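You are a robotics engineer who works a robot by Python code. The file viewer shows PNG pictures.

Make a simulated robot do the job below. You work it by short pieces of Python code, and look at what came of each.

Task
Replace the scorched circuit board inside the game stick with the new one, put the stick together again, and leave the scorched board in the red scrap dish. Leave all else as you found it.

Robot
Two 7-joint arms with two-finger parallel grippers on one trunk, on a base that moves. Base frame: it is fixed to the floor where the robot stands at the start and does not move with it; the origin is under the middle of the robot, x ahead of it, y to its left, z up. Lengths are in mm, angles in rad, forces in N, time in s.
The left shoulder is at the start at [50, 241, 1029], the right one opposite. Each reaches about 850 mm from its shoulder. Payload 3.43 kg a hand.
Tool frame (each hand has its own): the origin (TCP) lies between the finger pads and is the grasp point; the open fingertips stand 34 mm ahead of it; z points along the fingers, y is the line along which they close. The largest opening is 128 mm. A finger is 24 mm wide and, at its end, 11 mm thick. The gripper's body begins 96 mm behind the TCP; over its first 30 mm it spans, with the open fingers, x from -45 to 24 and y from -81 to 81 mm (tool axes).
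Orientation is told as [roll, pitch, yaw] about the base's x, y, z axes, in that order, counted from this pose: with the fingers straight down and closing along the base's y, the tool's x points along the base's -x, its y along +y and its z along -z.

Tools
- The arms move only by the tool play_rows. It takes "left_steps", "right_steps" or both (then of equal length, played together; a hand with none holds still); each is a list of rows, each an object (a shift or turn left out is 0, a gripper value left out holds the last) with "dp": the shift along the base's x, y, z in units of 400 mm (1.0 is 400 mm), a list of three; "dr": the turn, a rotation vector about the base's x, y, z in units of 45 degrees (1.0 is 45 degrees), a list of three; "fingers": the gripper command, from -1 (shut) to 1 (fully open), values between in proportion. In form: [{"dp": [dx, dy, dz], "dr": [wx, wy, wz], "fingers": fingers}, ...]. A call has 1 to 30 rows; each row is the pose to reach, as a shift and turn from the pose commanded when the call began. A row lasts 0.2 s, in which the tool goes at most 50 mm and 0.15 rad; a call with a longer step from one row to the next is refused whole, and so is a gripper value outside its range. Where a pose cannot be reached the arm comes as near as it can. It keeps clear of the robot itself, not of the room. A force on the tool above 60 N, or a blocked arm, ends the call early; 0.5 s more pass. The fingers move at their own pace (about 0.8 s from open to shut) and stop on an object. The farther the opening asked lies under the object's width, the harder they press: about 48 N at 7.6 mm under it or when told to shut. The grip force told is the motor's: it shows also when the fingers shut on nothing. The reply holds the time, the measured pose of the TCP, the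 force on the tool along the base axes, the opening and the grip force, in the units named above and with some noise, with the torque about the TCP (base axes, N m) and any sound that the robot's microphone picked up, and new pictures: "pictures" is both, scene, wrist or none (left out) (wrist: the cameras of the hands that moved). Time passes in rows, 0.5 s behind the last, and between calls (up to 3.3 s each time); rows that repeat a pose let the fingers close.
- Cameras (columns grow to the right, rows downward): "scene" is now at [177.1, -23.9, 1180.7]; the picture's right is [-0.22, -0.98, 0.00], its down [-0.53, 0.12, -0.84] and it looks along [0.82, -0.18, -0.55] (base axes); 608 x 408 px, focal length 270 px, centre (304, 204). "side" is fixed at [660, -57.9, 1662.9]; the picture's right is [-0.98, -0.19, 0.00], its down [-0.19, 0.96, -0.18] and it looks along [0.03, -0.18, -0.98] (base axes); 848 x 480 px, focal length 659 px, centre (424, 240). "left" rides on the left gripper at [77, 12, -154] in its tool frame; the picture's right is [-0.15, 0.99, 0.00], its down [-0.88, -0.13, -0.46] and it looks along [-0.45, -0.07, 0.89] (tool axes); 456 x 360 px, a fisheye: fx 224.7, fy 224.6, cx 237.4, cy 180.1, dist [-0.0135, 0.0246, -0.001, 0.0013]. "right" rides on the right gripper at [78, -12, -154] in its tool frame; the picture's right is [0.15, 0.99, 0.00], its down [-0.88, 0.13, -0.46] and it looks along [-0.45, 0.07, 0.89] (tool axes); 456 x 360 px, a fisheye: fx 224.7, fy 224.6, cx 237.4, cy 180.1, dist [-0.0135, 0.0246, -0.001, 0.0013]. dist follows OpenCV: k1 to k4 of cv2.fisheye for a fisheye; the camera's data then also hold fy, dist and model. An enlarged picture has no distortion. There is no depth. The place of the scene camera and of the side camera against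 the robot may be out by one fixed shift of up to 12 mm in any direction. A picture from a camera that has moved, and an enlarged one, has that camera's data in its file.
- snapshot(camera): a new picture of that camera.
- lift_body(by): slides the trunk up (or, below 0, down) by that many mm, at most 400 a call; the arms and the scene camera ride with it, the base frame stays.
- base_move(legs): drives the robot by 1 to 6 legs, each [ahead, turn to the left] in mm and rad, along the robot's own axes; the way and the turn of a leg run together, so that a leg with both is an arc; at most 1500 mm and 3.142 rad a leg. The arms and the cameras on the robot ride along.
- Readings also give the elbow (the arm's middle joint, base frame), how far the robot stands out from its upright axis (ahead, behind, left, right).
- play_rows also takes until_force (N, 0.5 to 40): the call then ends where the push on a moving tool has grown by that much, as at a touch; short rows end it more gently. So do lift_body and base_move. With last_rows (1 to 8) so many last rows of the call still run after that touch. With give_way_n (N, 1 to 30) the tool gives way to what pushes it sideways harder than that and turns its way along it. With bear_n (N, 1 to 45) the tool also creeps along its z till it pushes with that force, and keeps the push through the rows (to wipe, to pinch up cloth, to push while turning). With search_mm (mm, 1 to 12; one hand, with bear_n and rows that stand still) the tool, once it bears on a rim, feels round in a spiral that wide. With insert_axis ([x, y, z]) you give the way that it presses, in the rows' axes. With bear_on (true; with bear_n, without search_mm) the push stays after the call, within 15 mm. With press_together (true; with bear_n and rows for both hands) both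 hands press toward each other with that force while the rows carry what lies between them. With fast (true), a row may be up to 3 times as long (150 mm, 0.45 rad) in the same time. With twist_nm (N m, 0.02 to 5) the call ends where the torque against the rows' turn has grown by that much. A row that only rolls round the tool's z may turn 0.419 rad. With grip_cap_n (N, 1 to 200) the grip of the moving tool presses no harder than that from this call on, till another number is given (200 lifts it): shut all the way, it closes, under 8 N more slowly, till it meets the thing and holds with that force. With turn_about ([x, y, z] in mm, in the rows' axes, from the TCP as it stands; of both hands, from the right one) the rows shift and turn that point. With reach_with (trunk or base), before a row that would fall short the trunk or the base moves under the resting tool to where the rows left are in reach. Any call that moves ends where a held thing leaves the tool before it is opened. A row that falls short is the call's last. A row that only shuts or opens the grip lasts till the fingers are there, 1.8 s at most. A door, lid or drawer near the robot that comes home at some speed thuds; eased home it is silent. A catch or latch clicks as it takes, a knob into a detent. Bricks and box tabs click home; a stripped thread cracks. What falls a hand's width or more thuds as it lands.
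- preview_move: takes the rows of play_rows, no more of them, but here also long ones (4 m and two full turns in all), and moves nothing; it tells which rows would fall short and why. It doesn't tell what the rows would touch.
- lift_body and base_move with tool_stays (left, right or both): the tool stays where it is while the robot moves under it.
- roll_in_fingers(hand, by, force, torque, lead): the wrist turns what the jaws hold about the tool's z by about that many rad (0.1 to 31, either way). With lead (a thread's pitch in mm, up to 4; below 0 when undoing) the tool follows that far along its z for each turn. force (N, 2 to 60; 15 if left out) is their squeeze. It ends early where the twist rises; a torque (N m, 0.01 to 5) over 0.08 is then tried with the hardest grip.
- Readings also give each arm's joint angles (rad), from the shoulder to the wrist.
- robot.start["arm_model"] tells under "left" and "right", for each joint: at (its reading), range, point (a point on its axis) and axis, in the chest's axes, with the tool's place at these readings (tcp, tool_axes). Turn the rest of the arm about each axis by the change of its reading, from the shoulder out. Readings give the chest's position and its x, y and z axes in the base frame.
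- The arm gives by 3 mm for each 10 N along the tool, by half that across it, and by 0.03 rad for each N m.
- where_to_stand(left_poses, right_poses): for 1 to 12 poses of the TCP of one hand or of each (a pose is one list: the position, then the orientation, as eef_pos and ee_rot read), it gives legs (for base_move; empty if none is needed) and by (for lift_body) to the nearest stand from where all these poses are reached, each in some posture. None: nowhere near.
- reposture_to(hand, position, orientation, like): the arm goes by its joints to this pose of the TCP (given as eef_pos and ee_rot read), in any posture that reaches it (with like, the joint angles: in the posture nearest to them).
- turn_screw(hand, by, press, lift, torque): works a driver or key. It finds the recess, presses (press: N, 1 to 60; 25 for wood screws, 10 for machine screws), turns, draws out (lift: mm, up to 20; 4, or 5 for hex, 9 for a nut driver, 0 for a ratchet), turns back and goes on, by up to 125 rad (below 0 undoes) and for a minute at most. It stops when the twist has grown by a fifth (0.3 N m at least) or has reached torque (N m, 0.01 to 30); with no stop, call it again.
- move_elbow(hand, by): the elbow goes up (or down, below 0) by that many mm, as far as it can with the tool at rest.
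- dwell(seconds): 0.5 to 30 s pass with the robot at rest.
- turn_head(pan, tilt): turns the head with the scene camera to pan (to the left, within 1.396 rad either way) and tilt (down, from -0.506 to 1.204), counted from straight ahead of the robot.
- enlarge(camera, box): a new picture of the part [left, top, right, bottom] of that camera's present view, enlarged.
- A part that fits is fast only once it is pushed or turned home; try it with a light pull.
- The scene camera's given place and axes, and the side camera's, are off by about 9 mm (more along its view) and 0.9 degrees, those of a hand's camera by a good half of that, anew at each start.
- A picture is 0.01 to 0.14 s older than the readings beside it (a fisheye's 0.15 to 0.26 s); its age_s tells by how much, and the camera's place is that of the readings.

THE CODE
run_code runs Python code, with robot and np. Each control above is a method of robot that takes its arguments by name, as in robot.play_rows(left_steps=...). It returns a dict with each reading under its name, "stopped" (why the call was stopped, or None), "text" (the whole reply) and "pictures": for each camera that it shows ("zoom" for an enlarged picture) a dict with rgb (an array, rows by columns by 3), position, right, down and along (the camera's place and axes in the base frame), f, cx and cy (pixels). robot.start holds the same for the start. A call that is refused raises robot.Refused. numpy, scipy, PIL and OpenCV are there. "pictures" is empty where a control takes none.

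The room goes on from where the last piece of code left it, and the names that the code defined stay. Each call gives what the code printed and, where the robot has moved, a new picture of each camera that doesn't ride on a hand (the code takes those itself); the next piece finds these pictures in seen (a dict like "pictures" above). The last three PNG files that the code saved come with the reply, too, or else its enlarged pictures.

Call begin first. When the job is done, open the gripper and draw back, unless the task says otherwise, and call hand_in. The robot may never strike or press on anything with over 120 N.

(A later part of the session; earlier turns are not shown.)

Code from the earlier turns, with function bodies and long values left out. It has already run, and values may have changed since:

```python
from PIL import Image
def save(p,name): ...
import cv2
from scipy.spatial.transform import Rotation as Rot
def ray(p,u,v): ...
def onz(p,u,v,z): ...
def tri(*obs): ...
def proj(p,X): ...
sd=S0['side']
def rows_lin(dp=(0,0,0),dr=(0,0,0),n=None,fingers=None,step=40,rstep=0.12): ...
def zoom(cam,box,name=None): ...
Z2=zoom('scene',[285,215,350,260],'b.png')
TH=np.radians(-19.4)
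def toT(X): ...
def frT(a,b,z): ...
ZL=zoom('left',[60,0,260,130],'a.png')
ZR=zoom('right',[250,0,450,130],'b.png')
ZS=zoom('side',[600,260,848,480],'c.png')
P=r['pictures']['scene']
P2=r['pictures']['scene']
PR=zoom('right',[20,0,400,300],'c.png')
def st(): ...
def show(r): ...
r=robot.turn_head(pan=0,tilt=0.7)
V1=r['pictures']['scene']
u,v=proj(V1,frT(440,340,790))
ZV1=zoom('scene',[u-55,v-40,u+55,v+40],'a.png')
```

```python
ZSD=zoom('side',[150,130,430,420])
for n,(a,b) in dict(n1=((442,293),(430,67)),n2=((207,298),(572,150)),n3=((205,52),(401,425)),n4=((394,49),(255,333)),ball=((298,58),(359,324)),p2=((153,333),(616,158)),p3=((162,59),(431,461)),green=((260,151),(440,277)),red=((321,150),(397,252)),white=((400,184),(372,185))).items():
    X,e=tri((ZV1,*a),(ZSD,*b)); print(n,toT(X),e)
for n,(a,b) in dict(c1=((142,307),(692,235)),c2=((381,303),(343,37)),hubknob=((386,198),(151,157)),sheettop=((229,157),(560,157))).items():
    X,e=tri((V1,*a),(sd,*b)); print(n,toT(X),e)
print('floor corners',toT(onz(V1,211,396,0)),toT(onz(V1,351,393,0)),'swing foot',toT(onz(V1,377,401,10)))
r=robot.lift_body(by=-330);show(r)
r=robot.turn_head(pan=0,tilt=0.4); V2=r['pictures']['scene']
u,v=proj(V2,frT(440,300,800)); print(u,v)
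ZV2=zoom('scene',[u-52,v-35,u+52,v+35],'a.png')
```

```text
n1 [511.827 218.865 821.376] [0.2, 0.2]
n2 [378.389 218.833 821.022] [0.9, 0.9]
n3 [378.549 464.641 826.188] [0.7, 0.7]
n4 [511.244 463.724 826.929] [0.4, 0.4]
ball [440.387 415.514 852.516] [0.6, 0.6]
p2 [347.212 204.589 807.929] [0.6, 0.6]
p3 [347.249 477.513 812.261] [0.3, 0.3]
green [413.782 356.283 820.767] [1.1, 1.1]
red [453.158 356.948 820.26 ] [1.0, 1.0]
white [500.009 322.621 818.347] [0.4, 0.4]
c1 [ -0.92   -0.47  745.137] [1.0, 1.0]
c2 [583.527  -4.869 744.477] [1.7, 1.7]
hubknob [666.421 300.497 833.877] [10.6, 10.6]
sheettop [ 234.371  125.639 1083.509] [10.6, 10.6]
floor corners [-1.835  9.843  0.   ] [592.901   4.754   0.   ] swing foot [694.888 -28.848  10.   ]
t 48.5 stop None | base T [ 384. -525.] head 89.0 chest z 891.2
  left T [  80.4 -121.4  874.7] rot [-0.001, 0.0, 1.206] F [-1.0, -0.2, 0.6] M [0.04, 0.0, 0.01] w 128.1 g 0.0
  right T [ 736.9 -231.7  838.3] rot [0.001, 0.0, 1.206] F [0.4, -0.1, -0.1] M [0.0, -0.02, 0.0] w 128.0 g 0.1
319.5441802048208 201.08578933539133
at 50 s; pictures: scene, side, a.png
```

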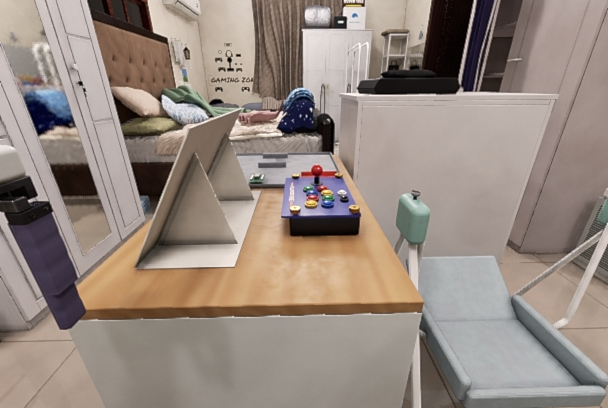

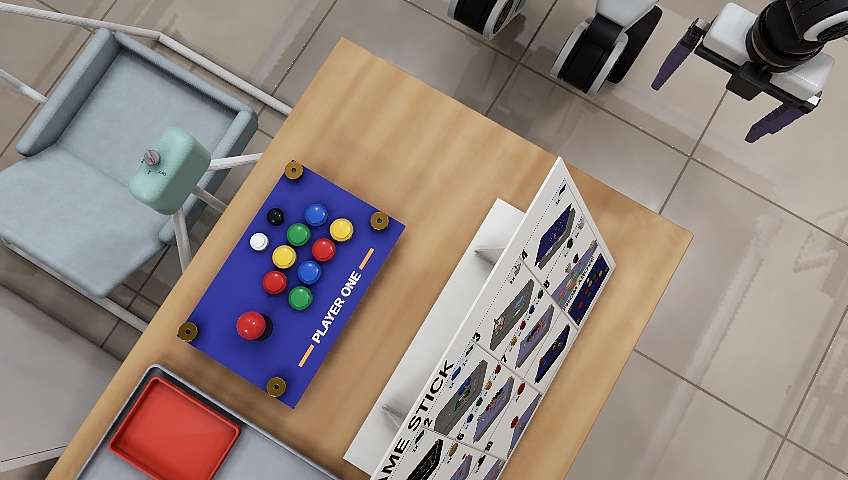

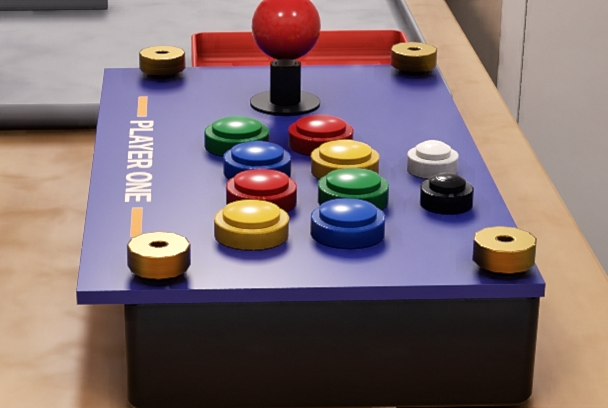

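```python
r=robot.lift_body(by=325);show(r); print(r['stands out'],r['left_joint angles'],r['right_joint angles'])
for n,(u,v) in dict(w1=(80,272),w2=(152,178),w3=(8,343),card=(180,161),bed=(250,138)).items(): print(n,toT(onz(V1,u,v,0)))
AM=robot.start['arm_model']
def fk(side,q):
    m=AM[side]; T=np.eye(4); pts=[]
    for i in range(7):
        p=np.array(m['point'][i]);ax=np.array(m['axis'][i]);ax=ax/np.linalg.norm(ax)
        pts.append(T[:3,:3]@p+T[:3,3])
        R=Rot.from_rotvec(ax*(q[i]-m['at'][i])).as_matrix(); A=np.eye(4);A[:3,:3]=R;A[:3,3]=p-R@p; T=T@A
    return T[:3,:3]@np.array(m['tcp'])+T[:3,3], T[:3,:3]@np.array(m['tool_axes']).T, np.array(pts)
for s in ('left','right'):
    p,R,pts=fk(s,r[s+'_joint angles']); C=np.array(r['chest axes']).T
    print(C@p+r['chest position'],r[s+'_eef_pos'])
    q=np.array(r[s+'_joint angles']); 
    for q4 in (0.035,0.2,0.4,0.6,0.8):
        q[3]=q4; pts=fk(s,q)[2]; print(q4,np.linalg.norm(pts[5]-pts[1]).round(1),end='; ')
    print()
```

```text
t 54.2 stop None | base T [ 384. -525.] head 89.0 chest z 1214.6
  left T [  79.9 -121.5 1198.9] rot [-0.001, 0.002, 1.206] F [-0.1, 0.3, -0.5] M [-0.01, 0.01, -0.01] w 128.1 g 0.0
  right T [ 736.1 -232.3 1161. ] rot [0.001, 0.0, 1.206] F [0.5, -0.2, 0.6] M [0.01, 0.02, 0.02] w 128.0 g 0.1
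[445.0, 280.0, 561.0, 604.0] [2.217, 1.028, -1.674, 1.777, -1.138, 1.937, -2.33] [2.18, 1.374, -1.553, 2.128, -1.112, 2.016, -2.281]
w1 [-937.848  663.045    0.   ]
w2 [-904.422 1653.07     0.   ]
w3 [-1037.143   254.002     0.   ]
card [-750.576 1935.864    0.   ]
bed [-137.853 2403.683    0.   ]
[ 357.516 -443.707 1198.757] [356.4, -443.8, 1198.9]
0.035 610.6; 0.2 610.9; 0.4 605.8; 0.6 594.6; 0.8 577.4; 
[ 939.062 -766.016 1161.594] [938.6, -766.3, 1161.0]
0.035 610.6; 0.2 611.0; 0.4 605.8; 0.6 594.6; 0.8 577.5;
at 54 s; pictures: scene, side
```

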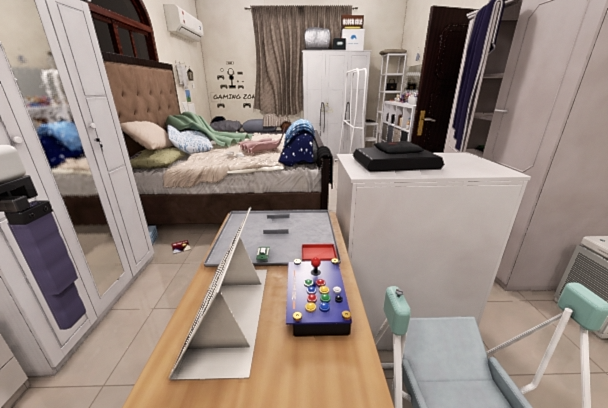

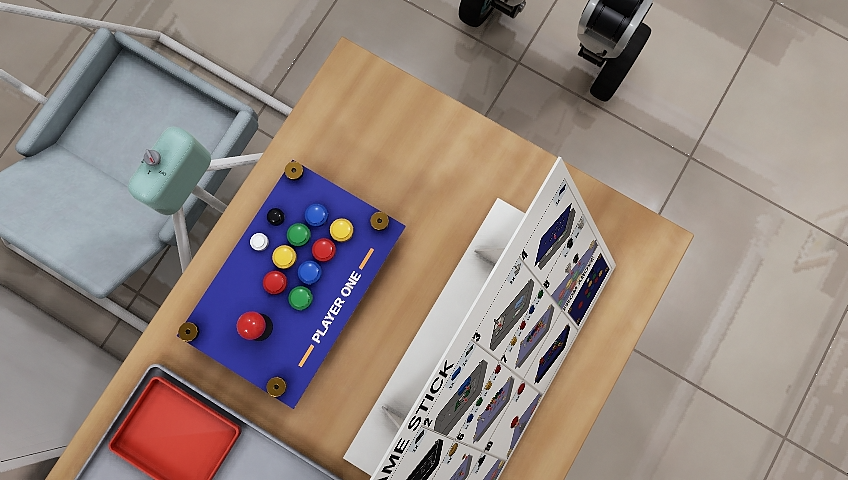

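```python
R0=np.diag([-1.,1,-1])
LAST={'r':r}
def upd(r): LAST['r']=r; return r
def pose(side,r=None):
    r=r or LAST['r']; return np.array(r[side+'_eef_pos'],float), Rot.from_euler('xyz',r[side+'_ee_rot']).as_matrix()@R0
RT=Rot.from_euler('z',TH).as_matrix()
def Rdown(psi_deg): return Rot.from_euler('z',TH+np.radians(psi_deg)).as_matrix()@R0
def eul(R): return list(Rot.from_matrix(R@R0).as_euler('xyz'))
def psi_of(side,r=None):
    r=r or LAST['r']; return np.degrees(r[side+'_ee_rot'][2]-TH)
def play(side,rows,**kw):
    return upd(robot.play_rows(**{side+'_steps':rows},**kw))
def mkrows(side,T=None,R=None,fingers=None,step=35,rstep=0.12):
    p,Rc=pose(side)
    dp=np.zeros(3) if T is None else frT(*T)-p
    dr=np.zeros(3) if R is None else Rot.from_matrix(R@Rc.T).as_rotvec()
    rows=rows_lin(dp,dr,fingers=fingers,step=step,rstep=rstep)
    return rows
def goto(side,T=None,R=None,fingers=None,step=35,rstep=0.12,quiet=False,**kw):
    rows=mkrows(side,T,R,fingers,step,rstep)
    if len(rows)>30: raise ValueError('too long %d'%len(rows))
    r=play(side,rows,**kw)
    if not quiet: show1(side,r)
    return r
def rel(side,d=(0,0,0),dpsi=0,fingers=None,step=35,quiet=False,hold=0,**kw):
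    rows=rows_lin(RT@np.array(d,float),(0,0,np.radians(dpsi)),fingers=fingers,step=step)
    rows+= [rows[-1]]*hold
    r=play(side,rows,**kw)
    if not quiet: show1(side,r)
    return r
def show1(s,r=None):
    r=r or LAST['r']; e=r[s+'_ee_rot']
    print(s,'T',toT(r[s+'_eef_pos']).round(1),'rp',e[:2],'psi',round(psi_of(s,r),1),'F',(RT.T@np.array(r[s+'_ft_force'])).round(1),'M',(RT.T@np.array(r[s+'_moment'])).round(2),'w',r[s+'_gripper_width'],'g',r[s+'_grip_force'],'stop:',r['stopped'],extra(r))
STD=('time_s','left_','right_','trunk travel','robot x','stands out','chest','head pan','left joints allow','right joints allow')
def extra(r): return ' | '.join(l for l in r['text'].split('\n') if l and not l.startswith(STD))
def base():
    x,y,h=LAST['r']['robot x, y, heading']; t=toT([x,y,0]); return t[0],t[1],np.degrees(h-TH)
def wrap(d): return (d+180)%360-180
def drive(legs,**kw):
    r=upd(robot.base_move(legs=[[float(a),float(np.radians(t))] for a,t in legs],**kw)); show(r); print(extra(r)); return r
def fing(w): return float(np.clip(w/64-1,-1,1))
goto('left',(260,-100,1200))
print(LAST['r']['stands out'])
drive([(0,91),(714,0),(0,-90)])
r=upd(robot.turn_head(pan=0.3,tilt=0.6))
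```

```text
left T [ 260.2  -98.8 1198. ] rp [0.001, 0.002] psi 88.5 F [-0.2  0.6  0.3] M [ 0.01  0.01 -0.03] w 128.1 g 0.1 stop: None 
[470.0, 280.0, 447.0, 604.0]
t 67.4 stop None | base T [-344. -508.] head 89.2 chest z 1215.6
  left T [-465.   -80.9 1198. ] rot [0.0, -0.001, 1.215] F [-0.5, 0.4, -0.1] M [-0.03, 0.0, -0.02] w 128.1 g 0.0
  right T [  13.4 -210.3 1161.3] rot [0.001, 0.0, 1.218] F [0.3, 0.2, -1.0] M [0.0, -0.04, 0.0] w 128.0 g 0.0
at 69 s; pictures: scene, side
```

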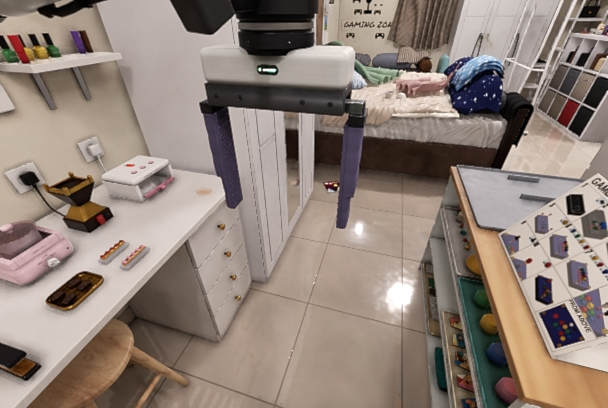

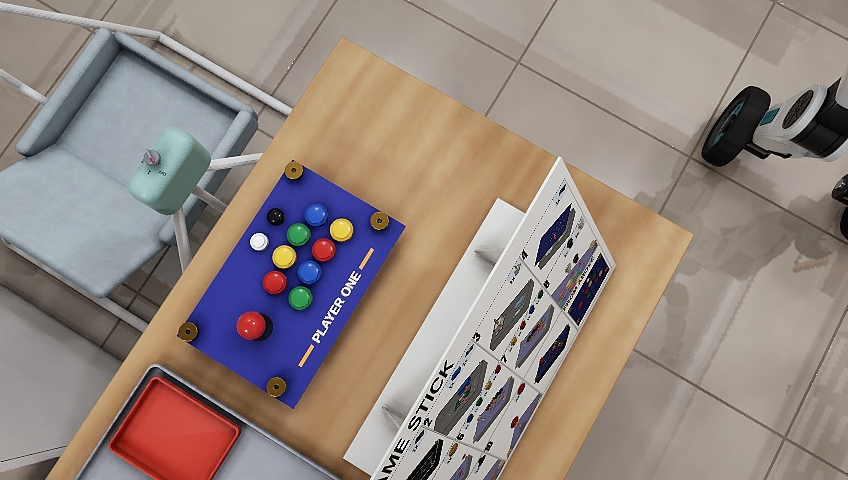

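```python
drive([(0,1),(1000,0),(0,-90),(100,0)])
r=upd(robot.turn_head(pan=0.2,tilt=0.75)); F1=r['pictures']['scene']
u,v=proj(F1,frT(255,627,750)); print(u,v)
ZF1=zoom('scene',[u-50,v-34,u+50,v+34],'a.png')
```

```text
t 81.9 stop stopped in leg 4: the robot was blocked (the scanner: something stands in the base's way); the commanded pose is now the measured one | base T [-281.  493.] head -1.1 chest z 1216.8
  left T [ 146.2  616.9 1198.2] rot [-0.001, 0.001, -0.356] F [0.0, 0.6, 0.8] M [0.0, 0.03, 0.0] w 128.1 g 0.1
  right T [  17.7  140.2 1161.6] rot [0.0, 0.001, -0.357] F [-0.1, 0.8, 0.8] M [0.0, 0.01, -0.02] w 128.0 g 0.1
stops so far: 1 | stopped in leg 4: the robot was blocked (the scanner: something stands in the base's way); the commanded pose is now the measured one
285.98084748782094 274.57415549713807
at 83 s; pictures: scene, side, a.png
```

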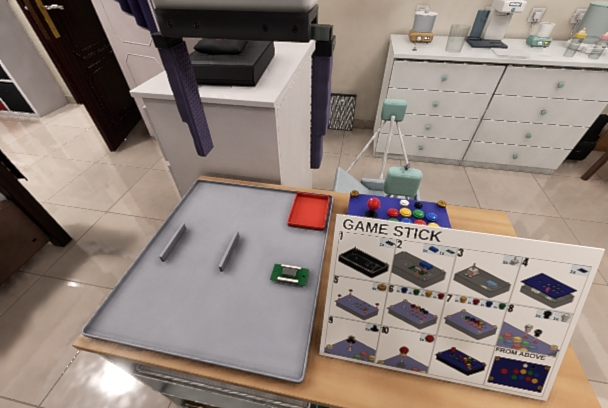

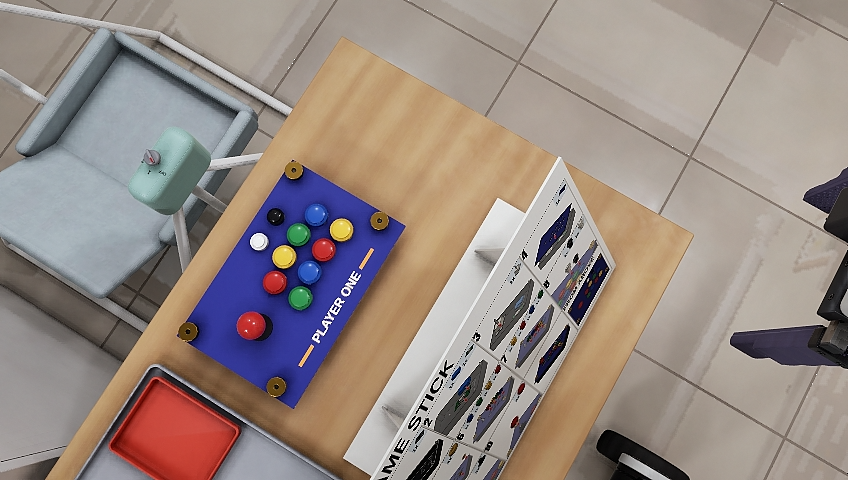

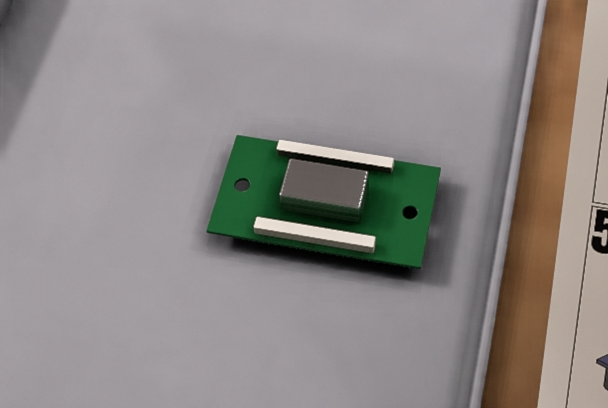

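```python
sdn=seen['side']
print('wheel',toT(onz(sdn,598,442,100)))
for n,(u,v,z) in dict(h1=(242,185,753),h2=(409,212,753),c1=(207,232,753),c2=(237,135,753),c3=(421,266,753),c4=(441,168,753),can1=(289,160,765),can2=(368,171,765),can3=(361,207,765),can4=(280,195,765)).items(): print(n,toT(onz(ZF1,u,v,z)))
print(toT(tri((ZF1,242,185),(Z2,243,171))[0]),toT(tri((ZF1,409,212),(Z2,409,264))[0]))
zoom('left',[100,0,300,150],'a.png'); zoom('right',[200,0,400,150],'b.png')
print(robot.where_to_stand(left_poses=[list(frT(255,627,790))+eul(Rdown(0))])['text'])
```

```text
wheel [-197.41   299.443  100.   ]
h1 [256.115 654.126 753.   ]
h2 [256.28  581.962 753.   ]
c1 [231.635 662.57  753.   ]
c2 [280.13  662.788 753.   ]
c3 [232.53  572.522 753.   ]
c4 [279.911 572.446 753.   ]
can1 [264.19  634.936 765.   ]
can2 [265.011 601.083 765.   ]
can3 [247.595 600.418 765.   ]
can4 [247.    634.565 765.   ]
[241.278 650.102 773.275] [243.039 580.617 771.085]
legs: []
by: -200.0
at 83 s; pictures: scene, side, a.png, b.png
```

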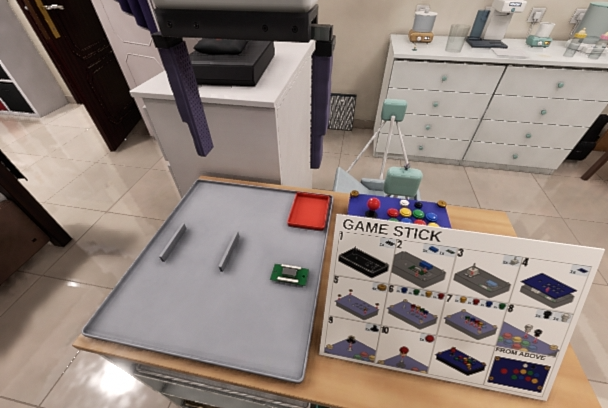

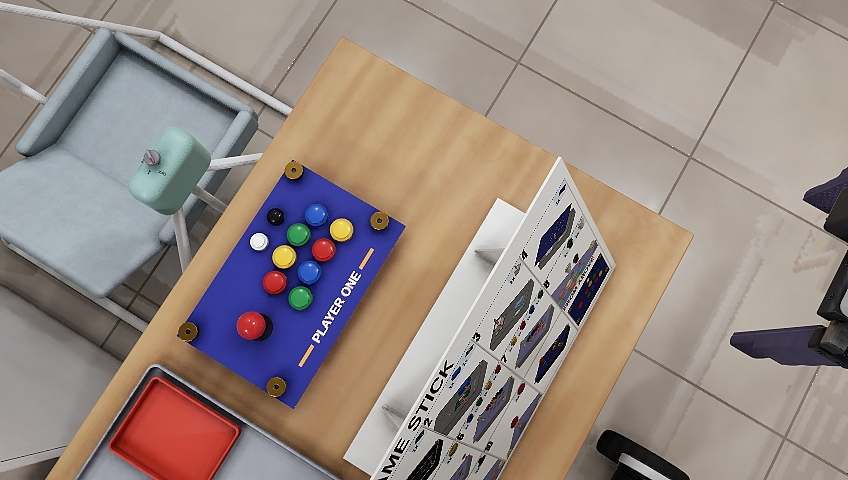

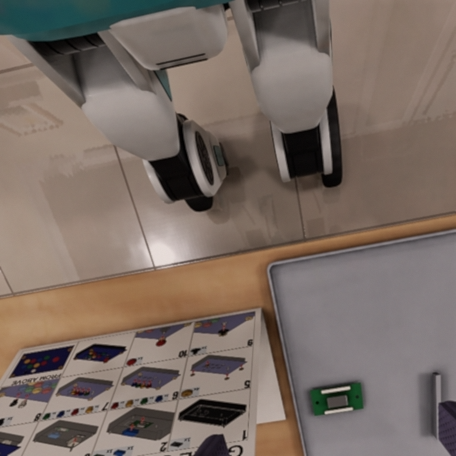

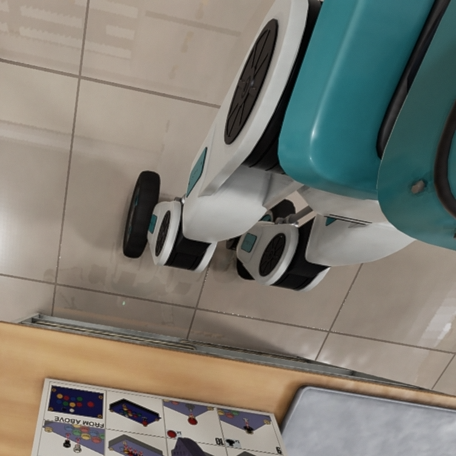

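```python
goto('left',(200,660,1150),Rdown(0),fingers=fing(62))
r=upd(robot.lift_body(by=-110)); show(r)
goto('left',(256,650,900),Rdown(0))
def look(side,T,half=60,name=None):
    p=robot.snapshot(camera=side)['pictures'][side]
    u,v=proj(p,frT(*T)); H,W=p['rgb'].shape[:2]
    hx=half; hy=half if side in('left','right') else half*H/W
    u=np.clip(u,hx,W-hx); v=np.clip(v,hy,H-hy)
    return zoom(side,[u-hx,v-hy,u+hx,v+hy],name)
L1=look('left',(256,618,755),50,'a.png'); save(robot.snapshot(camera='left')['pictures']['left'],'b.png')
```

```text
left T [ 199.6  659.3 1149.6] rp [0.002, 0.003] psi -0.1 F [ 0.7  0.  -1. ] M [ 0.04 -0.05  0.01] w 61.9 g 0.0 stop: None stops so far: 1
t 86.0 stop None | base T [-281.  493.] head -1.1 chest z 1106.1
  left T [ 200.6  658.  1040.1] rot [0.002, 0.003, -0.34] F [0.9, -1.2, 0.2] M [-0.03, 0.0, -0.02] w 61.9 g 0.0
  right T [  17.1  139.3 1052.1] rot [0.0, 0.001, -0.357] F [0.8, 0.2, -0.2] M [-0.01, 0.01, 0.01] w 128.0 g 0.1
left T [256.2 648.5 897.4] rp [0.001, 0.004] psi -0.0 F [ 0.2  0.2 -0.7] M [ 0.01 -0.03  0.  ] w 61.9 g 0.1 stop: None stops so far: 1
at 87 s; pictures: scene, side, a.png, b.png
```

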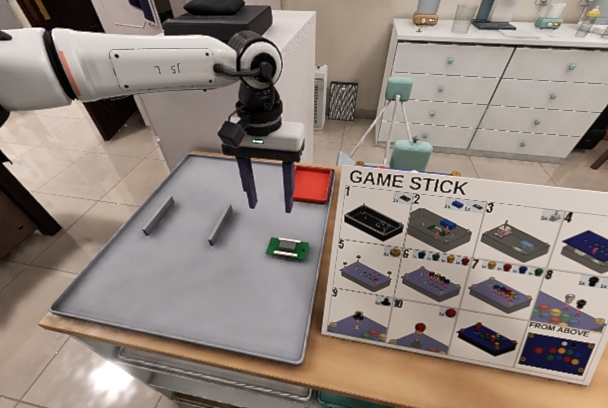

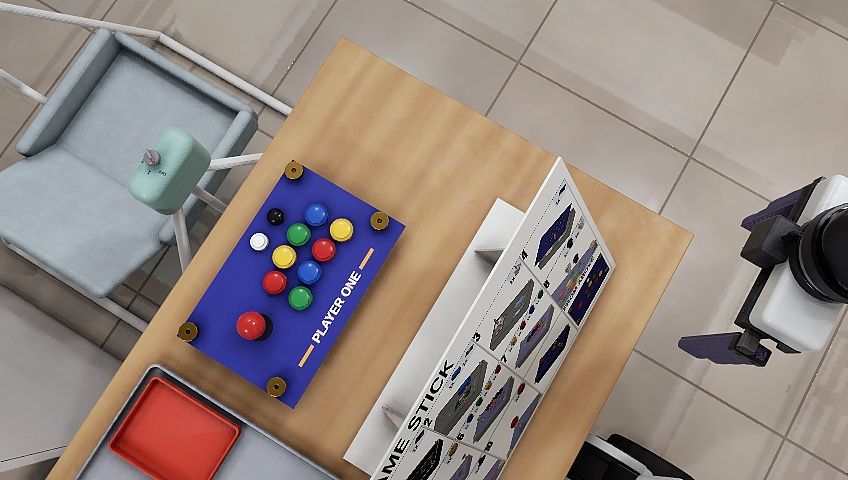

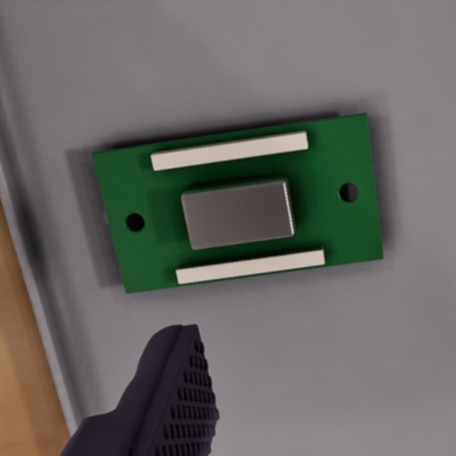

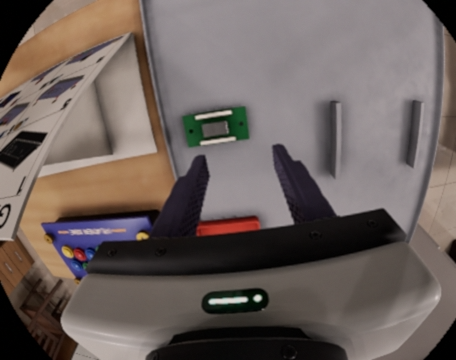

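```python
def shot(side,T,half=60,name=None):
    r=upd(robot.dwell(seconds=0.5)); p=look(side,T,half,name); p=dict(p); p['tcp'],p['R']=pose(side,r); p['side']=side; return p
def montage(ps,name,cols=2):
    ims=[np.asarray(p['rgb'] if isinstance(p,dict) else p).astype(np.uint8) for p in ps]
    h=max(i.shape[0] for i in ims);w=max(i.shape[1] for i in ims);rows=(len(ims)+cols-1)//cols
    M=np.zeros((h*rows,w*cols,3),np.uint8)
    for k,i in enumerate(ims): M[(k//cols)*h:(k//cols)*h+i.shape[0],(k%cols)*w:(k%cols)*w+i.shape[1]]=i
    Image.fromarray(M).save(name)
BV=[shot('left',(256,618,755),55)]
for T,psi in (((256,680,880),-60),((250,650,880),-110),((280,650,880),35),((262,625,850),0)):
    goto('left',T,Rdown(psi)); BV.append(shot('left',(256,618,755),65))
montage(BV,'a.png',3)
```

```text
left T [254.9 673.7 887.2] rp [-0.004, -0.003] psi -41.8 F [-0.1 -0.4 -0.1] M [ 0.03 -0.01  0.  ] w 61.9 g 0.0 stop: None left hand out of reach, approached as far as the arm can: row 7 (row 7: joint 7 at its end (1 is at the shoulder); short by 2.0 mm and 0.087 rad) | stops so far: 1
left T [255.  673.5 886.8] rp [-0.003, 0.0] psi -41.7 F [ 0.8  0.2 -0.3] M [ 0.02 -0.02 -0.01] w 61.9 g 0.1 stop: None left hand out of reach, approached as far as the arm can: row 1 (row 1: joint 7 at its end (1 is at the shoulder); short by 2.0 mm and 0.122 rad) | stops so far: 1
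left T [279.7 651.  879.8] rp [-0.002, -0.001] psi 34.9 F [ 0.  -0.4  0.6] M [ 0.   -0.03 -0.01] w 61.9 g 0.0 stop: None stops so far: 1
left T [263.3 622.9 851.9] rp [0.007, 0.0] psi 0.1 F [ 0.2 -1.1  0. ] M [-0.04  0.04 -0.02] w 61.9 g 0.0 stop: None stops so far: 1
at 96 s; pictures: scene, side, a.png
```

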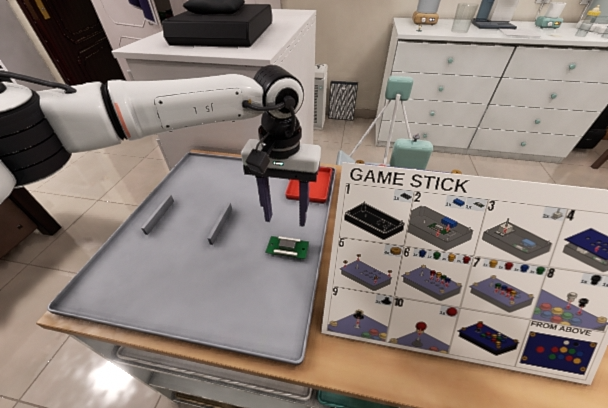

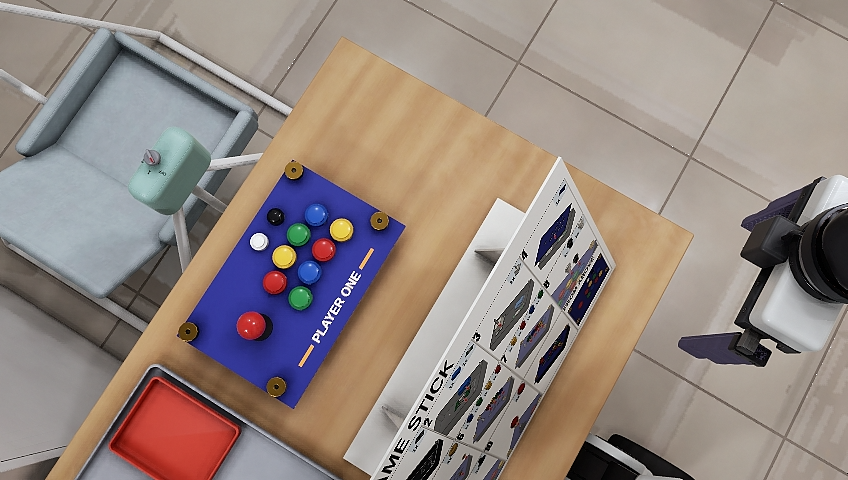

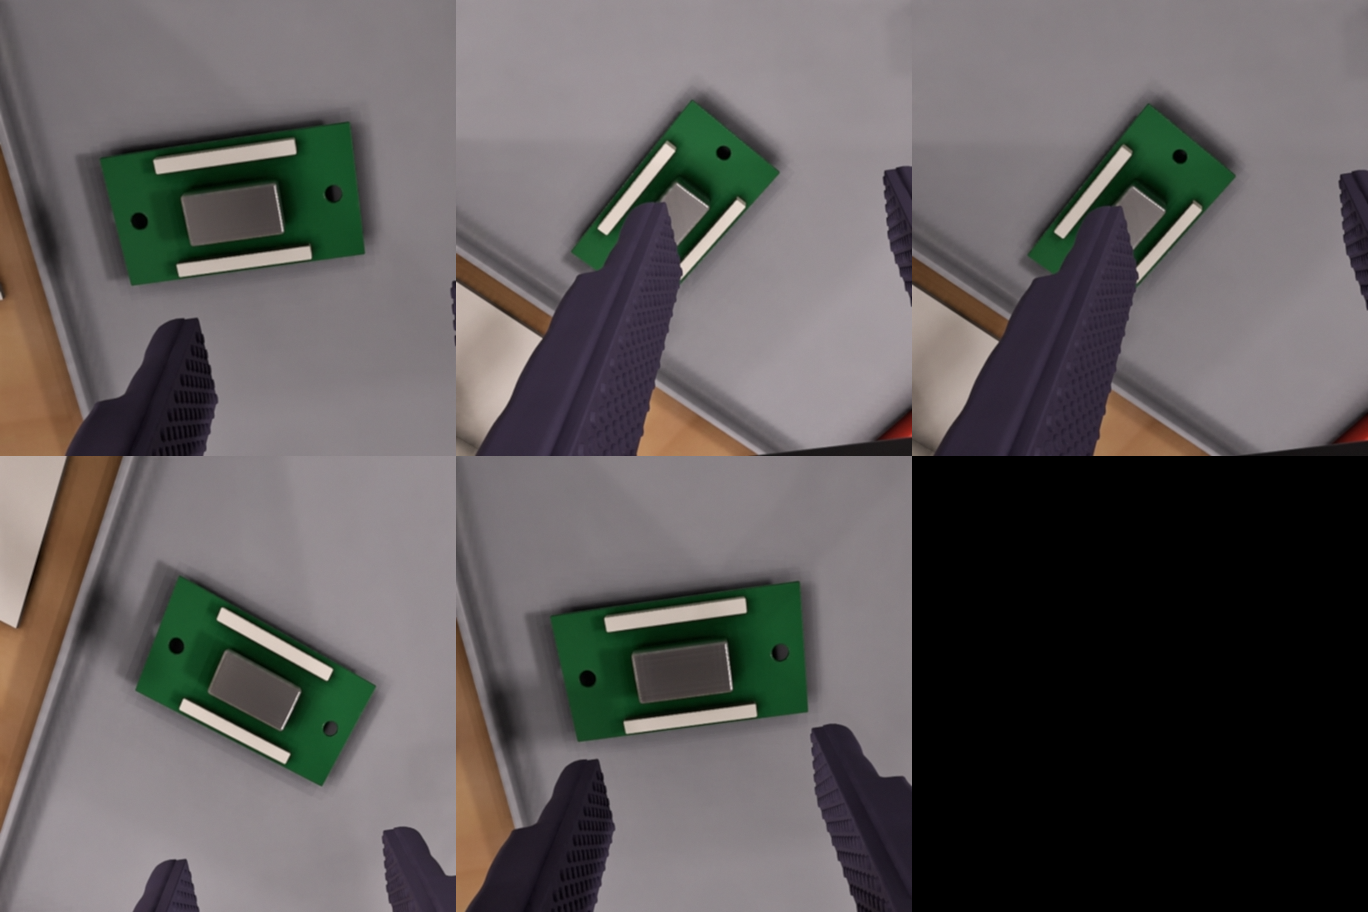

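```python
from scipy.optimize import least_squares
CAL={'left':np.zeros(6),'right':np.zeros(6)}
def corr(p,c=None):
    c=CAL[p['side']] if c is None else c
    R=p['R']; dR=R@Rot.from_rotvec(c[3:]).as_matrix()@R.T
    q=dict(p); q['position']=np.array(p['position'])+R@c[:3]
    for k in('right','down','along'): q[k]=dR@np.array(p[k])
    return q
obsB=[(0,'h1',139.5,220.5),(0,'h2',333.5,193.5),(0,'A',101,158),(0,'B',349,122),(0,'C',365,253),(0,'D',132,285),
(1,'h2',267.5,153),(1,'B',236,100),(1,'C',323,172),(1,'A',116,252),(2,'h2',267.5,156.5),(2,'B',237,103),(2,'C',324,175),(2,'A',116,256),
(3,'h1',176,189.5),(3,'h2',330.5,272.5),(3,'A',180,119),(3,'B',376,229),(3,'C',322,330),(3,'D',136,233),
(4,'h1',131.5,222.5),(4,'h2',324.5,196.5),(4,'A',95,160),(4,'B',343,125),(4,'C',352,256),(4,'D',122,286)]
def bundle(views,obs,side,c0=None,prior=(4,0.008),verbose=True):
    names=sorted({o[1] for o in obs}); X0=[tri(*[(views[o[0]],o[2],o[3]) for o in obs if o[1]==n])[0] for n in names]
    def res(x):
        c=x[:6]; X=dict(zip(names,x[6:].reshape(-1,3))); cv={i:corr(views[i],c) for i in {o[0] for o in obs}}; out=[]
        for i,n,u,v in obs:
            p=cv[i]; d=np.linalg.norm(X[n]-p['position']); out+=list((proj(p,X[n])-[u,v])*d/p['f']/0.4)
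        return np.array(out+list(c[:3]/prior[0])+list(c[3:]/prior[1]))
    s=least_squares(res,np.r_[np.zeros(6),np.ravel(X0)],x_scale=np.r_[1,1,1,.003,.003,.003,np.ones(3*len(names))],loss='soft_l1')
    X=dict(zip(names,s.x[6:].reshape(-1,3)))
    cov=np.linalg.inv(s.jac.T@s.jac)
    if verbose:
        print('cal',s.x[:6],'sd',np.sqrt(np.diag(cov))[:6],'rms mm',np.sqrt(np.mean(s.fun[:-6]**2))*0.4)
        for n,x0 in zip(names,X0): print(n,toT(X[n]).round(2),'nominal',toT(x0).round(1))
    return s.x[:6],X
c,X=bundle(BV,obsB,'left')
print([ (p['position']-p['tcp'])@p['R'] for p in BV])
```

```text
cal [ 2.904 -0.793  0.749 -0.001 -0.002  0.005] sd [1.844 1.772 4.096 0.005 0.006 0.007] rms mm 0.24666265087752237
A [217.55 573.92 746.63] nominal [219.7 576.5 753.8]
B [218.91 662.09 744.64] nominal [220.6 662.6 751.3]
C [265.89 661.48 745.43] nominal [266.6 662.3 752. ]
D [264.3  572.91 746.13] nominal [264.5 576.1 755. ]
h1 [241.67 581.28 743.18] nominal [242.5 584.1 752. ]
h2 [242.19 653.08 746.41] nominal [243.4 654.  753.1]
[array([  78.818,   10.023, -151.686]), array([  78.  ,    9.88, -153.23]), array([  78.  ,    9.88, -153.23]), array([  78.834,   10.392, -153.1  ]), array([  78.826,   10.129, -152.733])]
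at 96 s; pictures: none, as the robot has not moved
```

```python
goto('left',(242.3,618,815),Rdown(-0.6),fingers=fing(48))
p=shot('left',(242,618,765),55); BV.append(p)
def mark(p,pts,name=None,col=(255,0,0)):
    im=np.ascontiguousarray(np.asarray(p['rgb']).astype(np.uint8)).copy()
    for X in pts:
        u,v=proj(p,X); cv2.drawMarker(im,(int(round(u)),int(round(v))),col,cv2.MARKER_CROSS,9,1)
    if name: Image.fromarray(im).save(name)
    return im
tips=[p['tcp']+p['R']@np.array([x,y,34]) for x in(-10,0,10) for y in(-24,24)]
mark(p,tips,'a.png')
h=robot.snapshot(camera='scene')['pictures']['scene']; u,v=proj(h,frT(250,618,770)); zoom('scene',[u-50,v-34,u+50,v+34],'b.png');
```

```text
left T [242.2 618.3 814.7] rp [0.001, -0.001] psi -0.7 F [ 0.1 -1.2  0. ] M [ 0.    0.02 -0.02] w 48.2 g 0.2 stop: None stops so far: 1
at 98 s; pictures: scene, side, a.png, b.png
```

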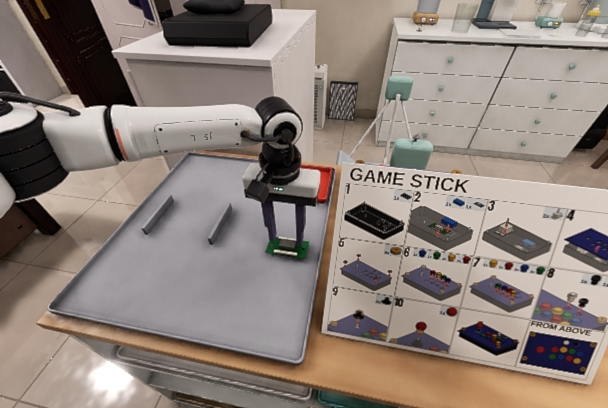

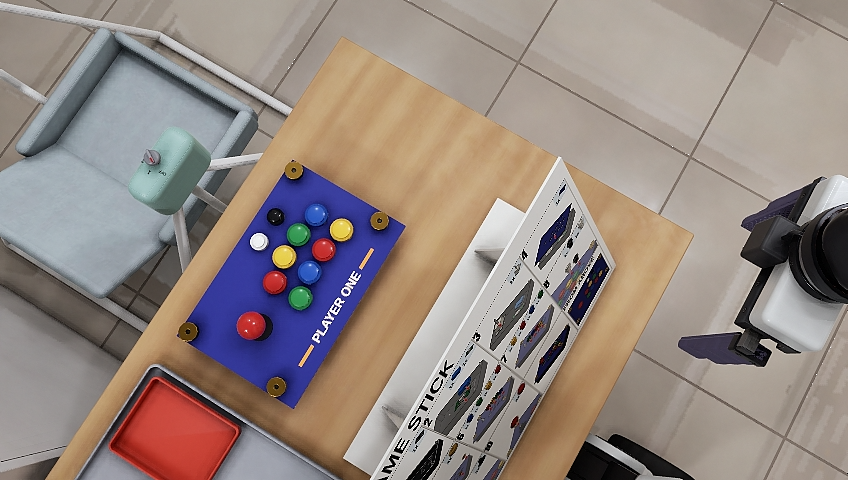

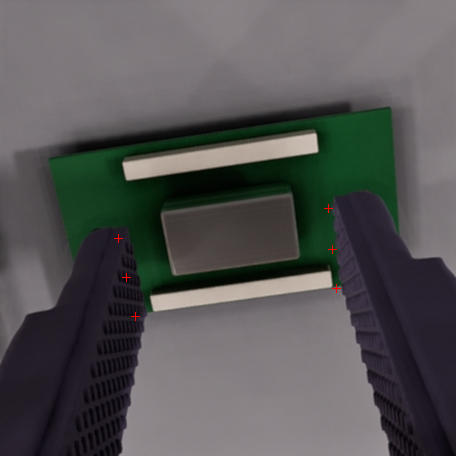

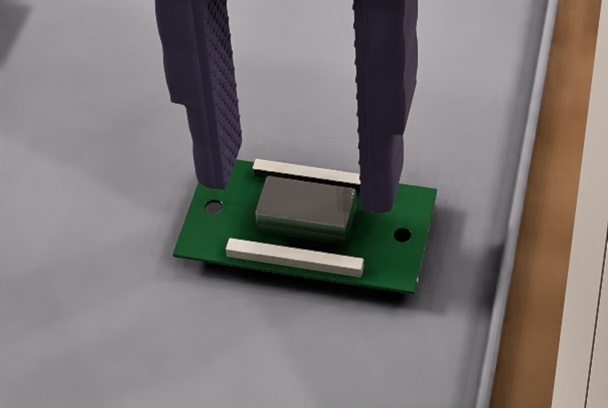

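```python
r=rel('left',(0,0,-34),step=2,until_force=2.0)
p=shot('left',(242,618,765),55,'a.png')
h=robot.snapshot(camera='scene')['pictures']['scene']; u,v=proj(h,frT(250,618,770)); zoom('scene',[u-50,v-34,u+50,v+34],'b.png');show1('left')
```

```text
left T [242.2 620.8 789.8] rp [0.001, -0.001] psi -0.7 F [-0.3 -0.1  1.1] M [ 0.01 -0.01 -0.06] w 48.2 g 0.1 stop: stopped in row 15 (left hand): the force on the tool changed by as much as was asked; the commanded pose now lies on the row's line, as far along as the tool got stops so far: 1 | stopped in row 15 (left hand): the force on the tool changed by as much as was asked; the commanded pose now lies on the row's line, as far along as the tool got
left T [242.2 620.8 789.8] rp [0.001, -0.001] psi -0.7 F [-0.2 -1.1  0.3] M [ 0.03 -0.01  0.01] w 48.2 g 0.0 stop: None stops so far: 1
at 102 s; pictures: scene, side, a.png, b.png
```

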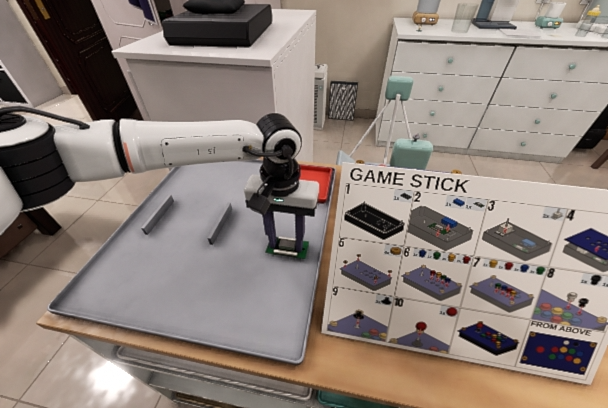

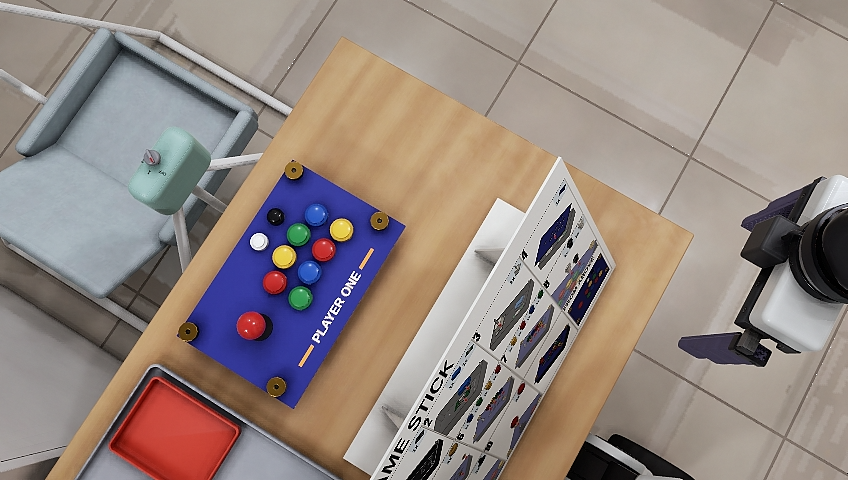

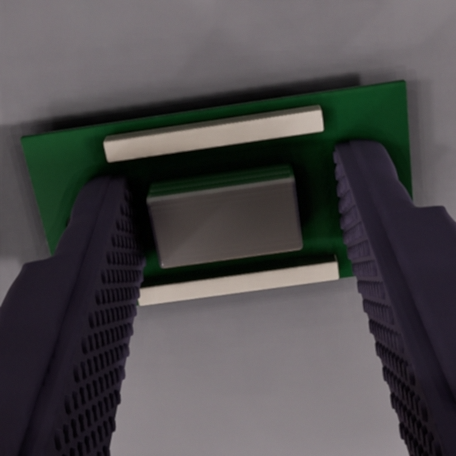

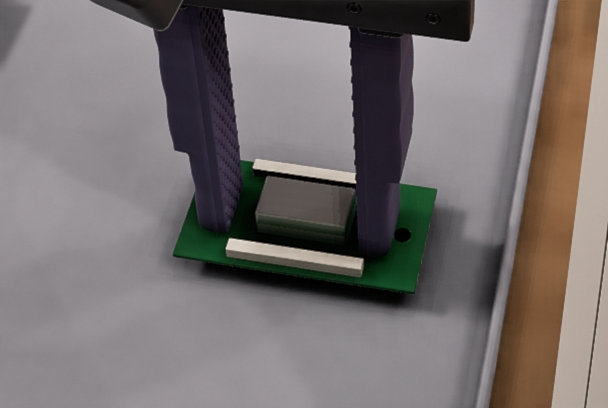

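```python
def extra(r): return ' | '.join(l for l in r['text'].split('\n') if l and not l.startswith(STD+('stops so far','stopped in')))
def show1(s,r=None):
    r=r or LAST['r']; e=r[s+'_ee_rot']
    print(s,'T',toT(r[s+'_eef_pos']).round(1),'rp',e[:2],'psi',round(psi_of(s,r),1),'F',(RT.T@np.array(r[s+'_ft_force'])).round(1),'M',(RT.T@np.array(r[s+'_moment'])).round(2),'w',r[s+'_gripper_width'],'g',r[s+'_grip_force'],('STOP:'+r['stopped'][:110]) if r['stopped'] else '',extra(r))
def grip(side,w=None,cap=None,n=3,quiet=False):
    f=-1 if w is None else fing(w)
    kw={} if cap is None else {'grip_cap_n':cap}
    r=play(side,[{'fingers':f}]*n,**kw)
    if not quiet: show1(side,r)
    return r
goto('left',(242.3,618.3,791.3))
grip('left',None,20)
rel('left',(0,0,25),step=5,hold=2)
p=shot('left',toT(pose('left')[0])-[0,0,28],55,'a.png')
h=robot.snapshot(camera='scene')['pictures']['scene']; u,v=proj(h,frT(250,618,770)); zoom('scene',[u-50,v-34,u+50,v+34],'b.png');show1('left')
```

```text
left T [241.9 616.8 791.5] rp [0.001, -0.001] psi -0.7 F [-0.6 -0.7  0.1] M [ 0.02  0.02 -0.02] w 48.2 g 0.1  
left T [242.  616.9 791.5] rp [0.001, -0.001] psi -0.7 F [0.6 0.1 0. ] M [0.01 0.04 0.02] w 33.2 g 17.4  
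left T [241.1 616.6 815.4] rp [0.001, -0.001] psi -0.7 F [ 0.9 -0.  -0.4] M [ 0.   -0.04 -0.02] w 33.2 g 17.0  
left T [241.1 616.5 815.4] rp [0.001, -0.001] psi -0.7 F [0.1 0.1 0.6] M [0.01 0.03 0.03] w 33.2 g 17.0
at 106 s; pictures: scene, side, a.png, b.png
```

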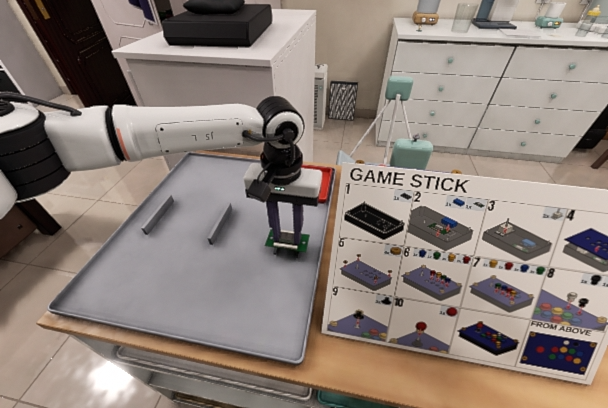

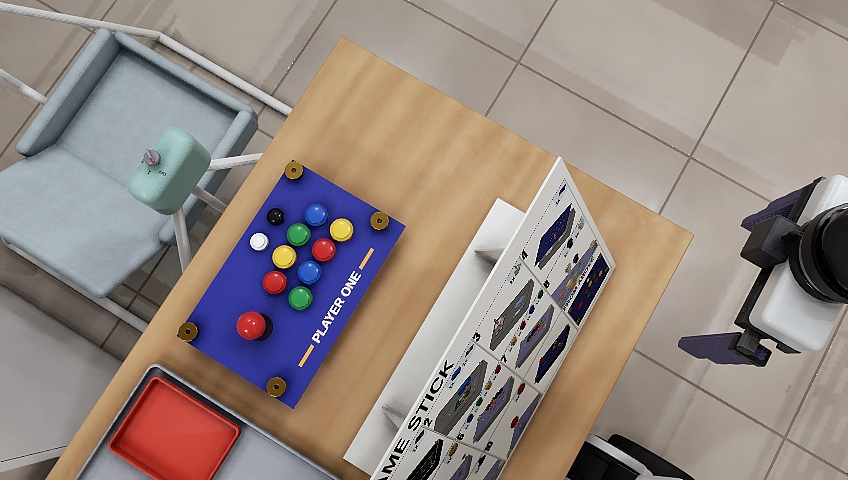

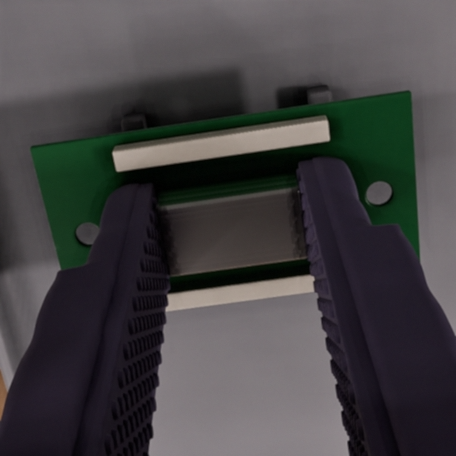

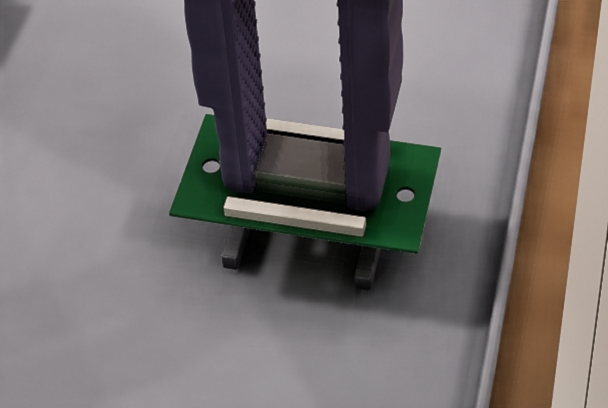

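```python
INHAND_NEW=p
goto('left',(200,680,900),step=25)
r=upd(robot.lift_body(by=110))
goto('left',(130,650,1170),step=25)
goto('right',(130,330,1170))
print(LAST['r']['stands out'])
drive([(-70,0),(0,-89),(900,0)])
```

```text
left T [200.9 680.5 900.9] rp [-0.005, 0.002] psi -0.7 F [ 0.5 -0.7  0. ] M [0.03 0.   0.  ] w 33.2 g 17.2  
left T [ 128.2  652.4 1170.4] rp [-0.003, 0.002] psi -0.7 F [-0.1  0.2  0.3] M [-0.01  0.02 -0.03] w 33.2 g 18.0  
right T [ 130.4  330.6 1171.5] rp [-0.001, 0.0] psi -1.0 F [-0.9  0.6  0.6] M [-0.02 -0.02 -0.02] w 128.0 g 0.1  
[458.0, 280.0, 485.0, 475.0]
t 122.5 stop None | base T [-364. -404.] head -91.4 chest z 1214.7
  left T [-208.9 -812.  1171.4] rot [-0.003, 0.001, -1.924] F [0.9, 0.4, 0.1] M [0.01, 0.0, -0.03] w 33.2 g 16.9
  right T [-531.5 -812.5 1172. ] rot [0.0, 0.001, -1.93] F [0.0, -0.5, -0.6] M [-0.03, 0.02, 0.0] w 128.0 g 0.1
at 123 s; pictures: scene, side
```

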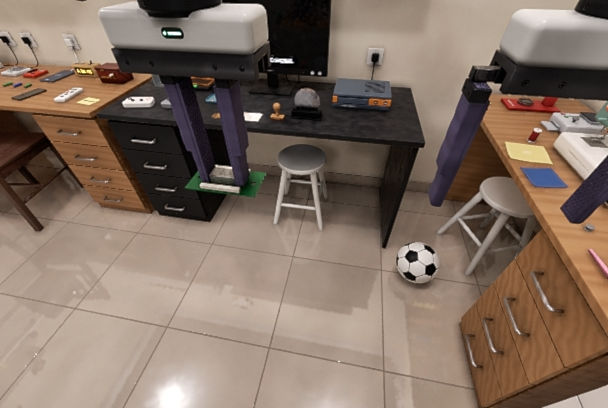

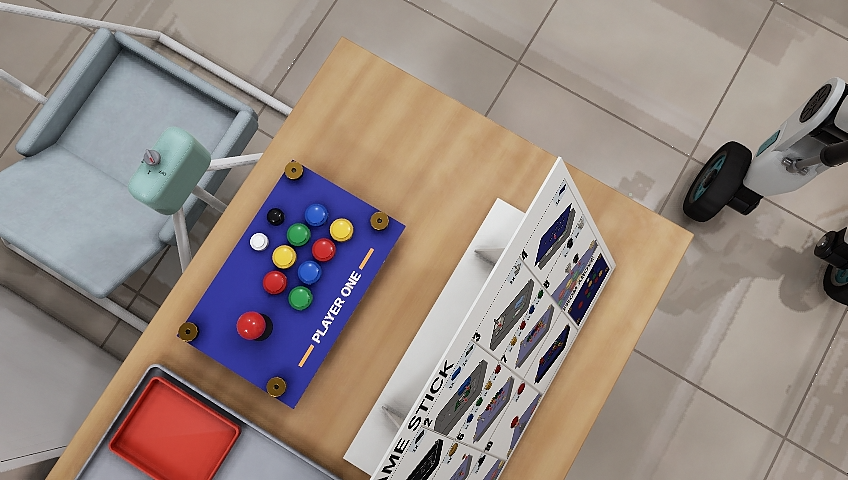

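```python
drive([(0,91.4),(740,0),(0,90)])
a,b,h=base()
drive([(-300-b,0)])
r=upd(robot.turn_head(pan=0.0,tilt=0.75))
```

```text
t 134.5 stop None | base T [ 381. -368.] head 94.2 chest z 1214.5
  left T [ 186.9   24.6 1170.5] rot [-0.001, 0.005, 1.31] F [0.2, 0.2, -1.1] M [0.02, 0.0, 0.0] w 33.2 g 17.1
  right T [ 506.9   54.9 1170.5] rot [0.001, -0.001, 1.307] F [-0.5, 0.0, 0.3] M [-0.01, 0.0, 0.01] w 128.0 g 0.0

t 135.8 stop None | base T [ 374. -295.] head 94.2 chest z 1214.4
  left T [ 181.7   93.4 1169.7] rot [-0.003, 0.005, 1.31] F [0.5, 1.0, -1.5] M [-0.05, -0.01, 0.0] w 33.2 g 16.9
  right T [ 501.9  122.9 1171.1] rot [0.001, -0.001, 1.307] F [-0.7, -0.2, 0.7] M [-0.04, 0.0, -0.01] w 128.0 g 0.1
at 137 s; pictures: scene, side
```

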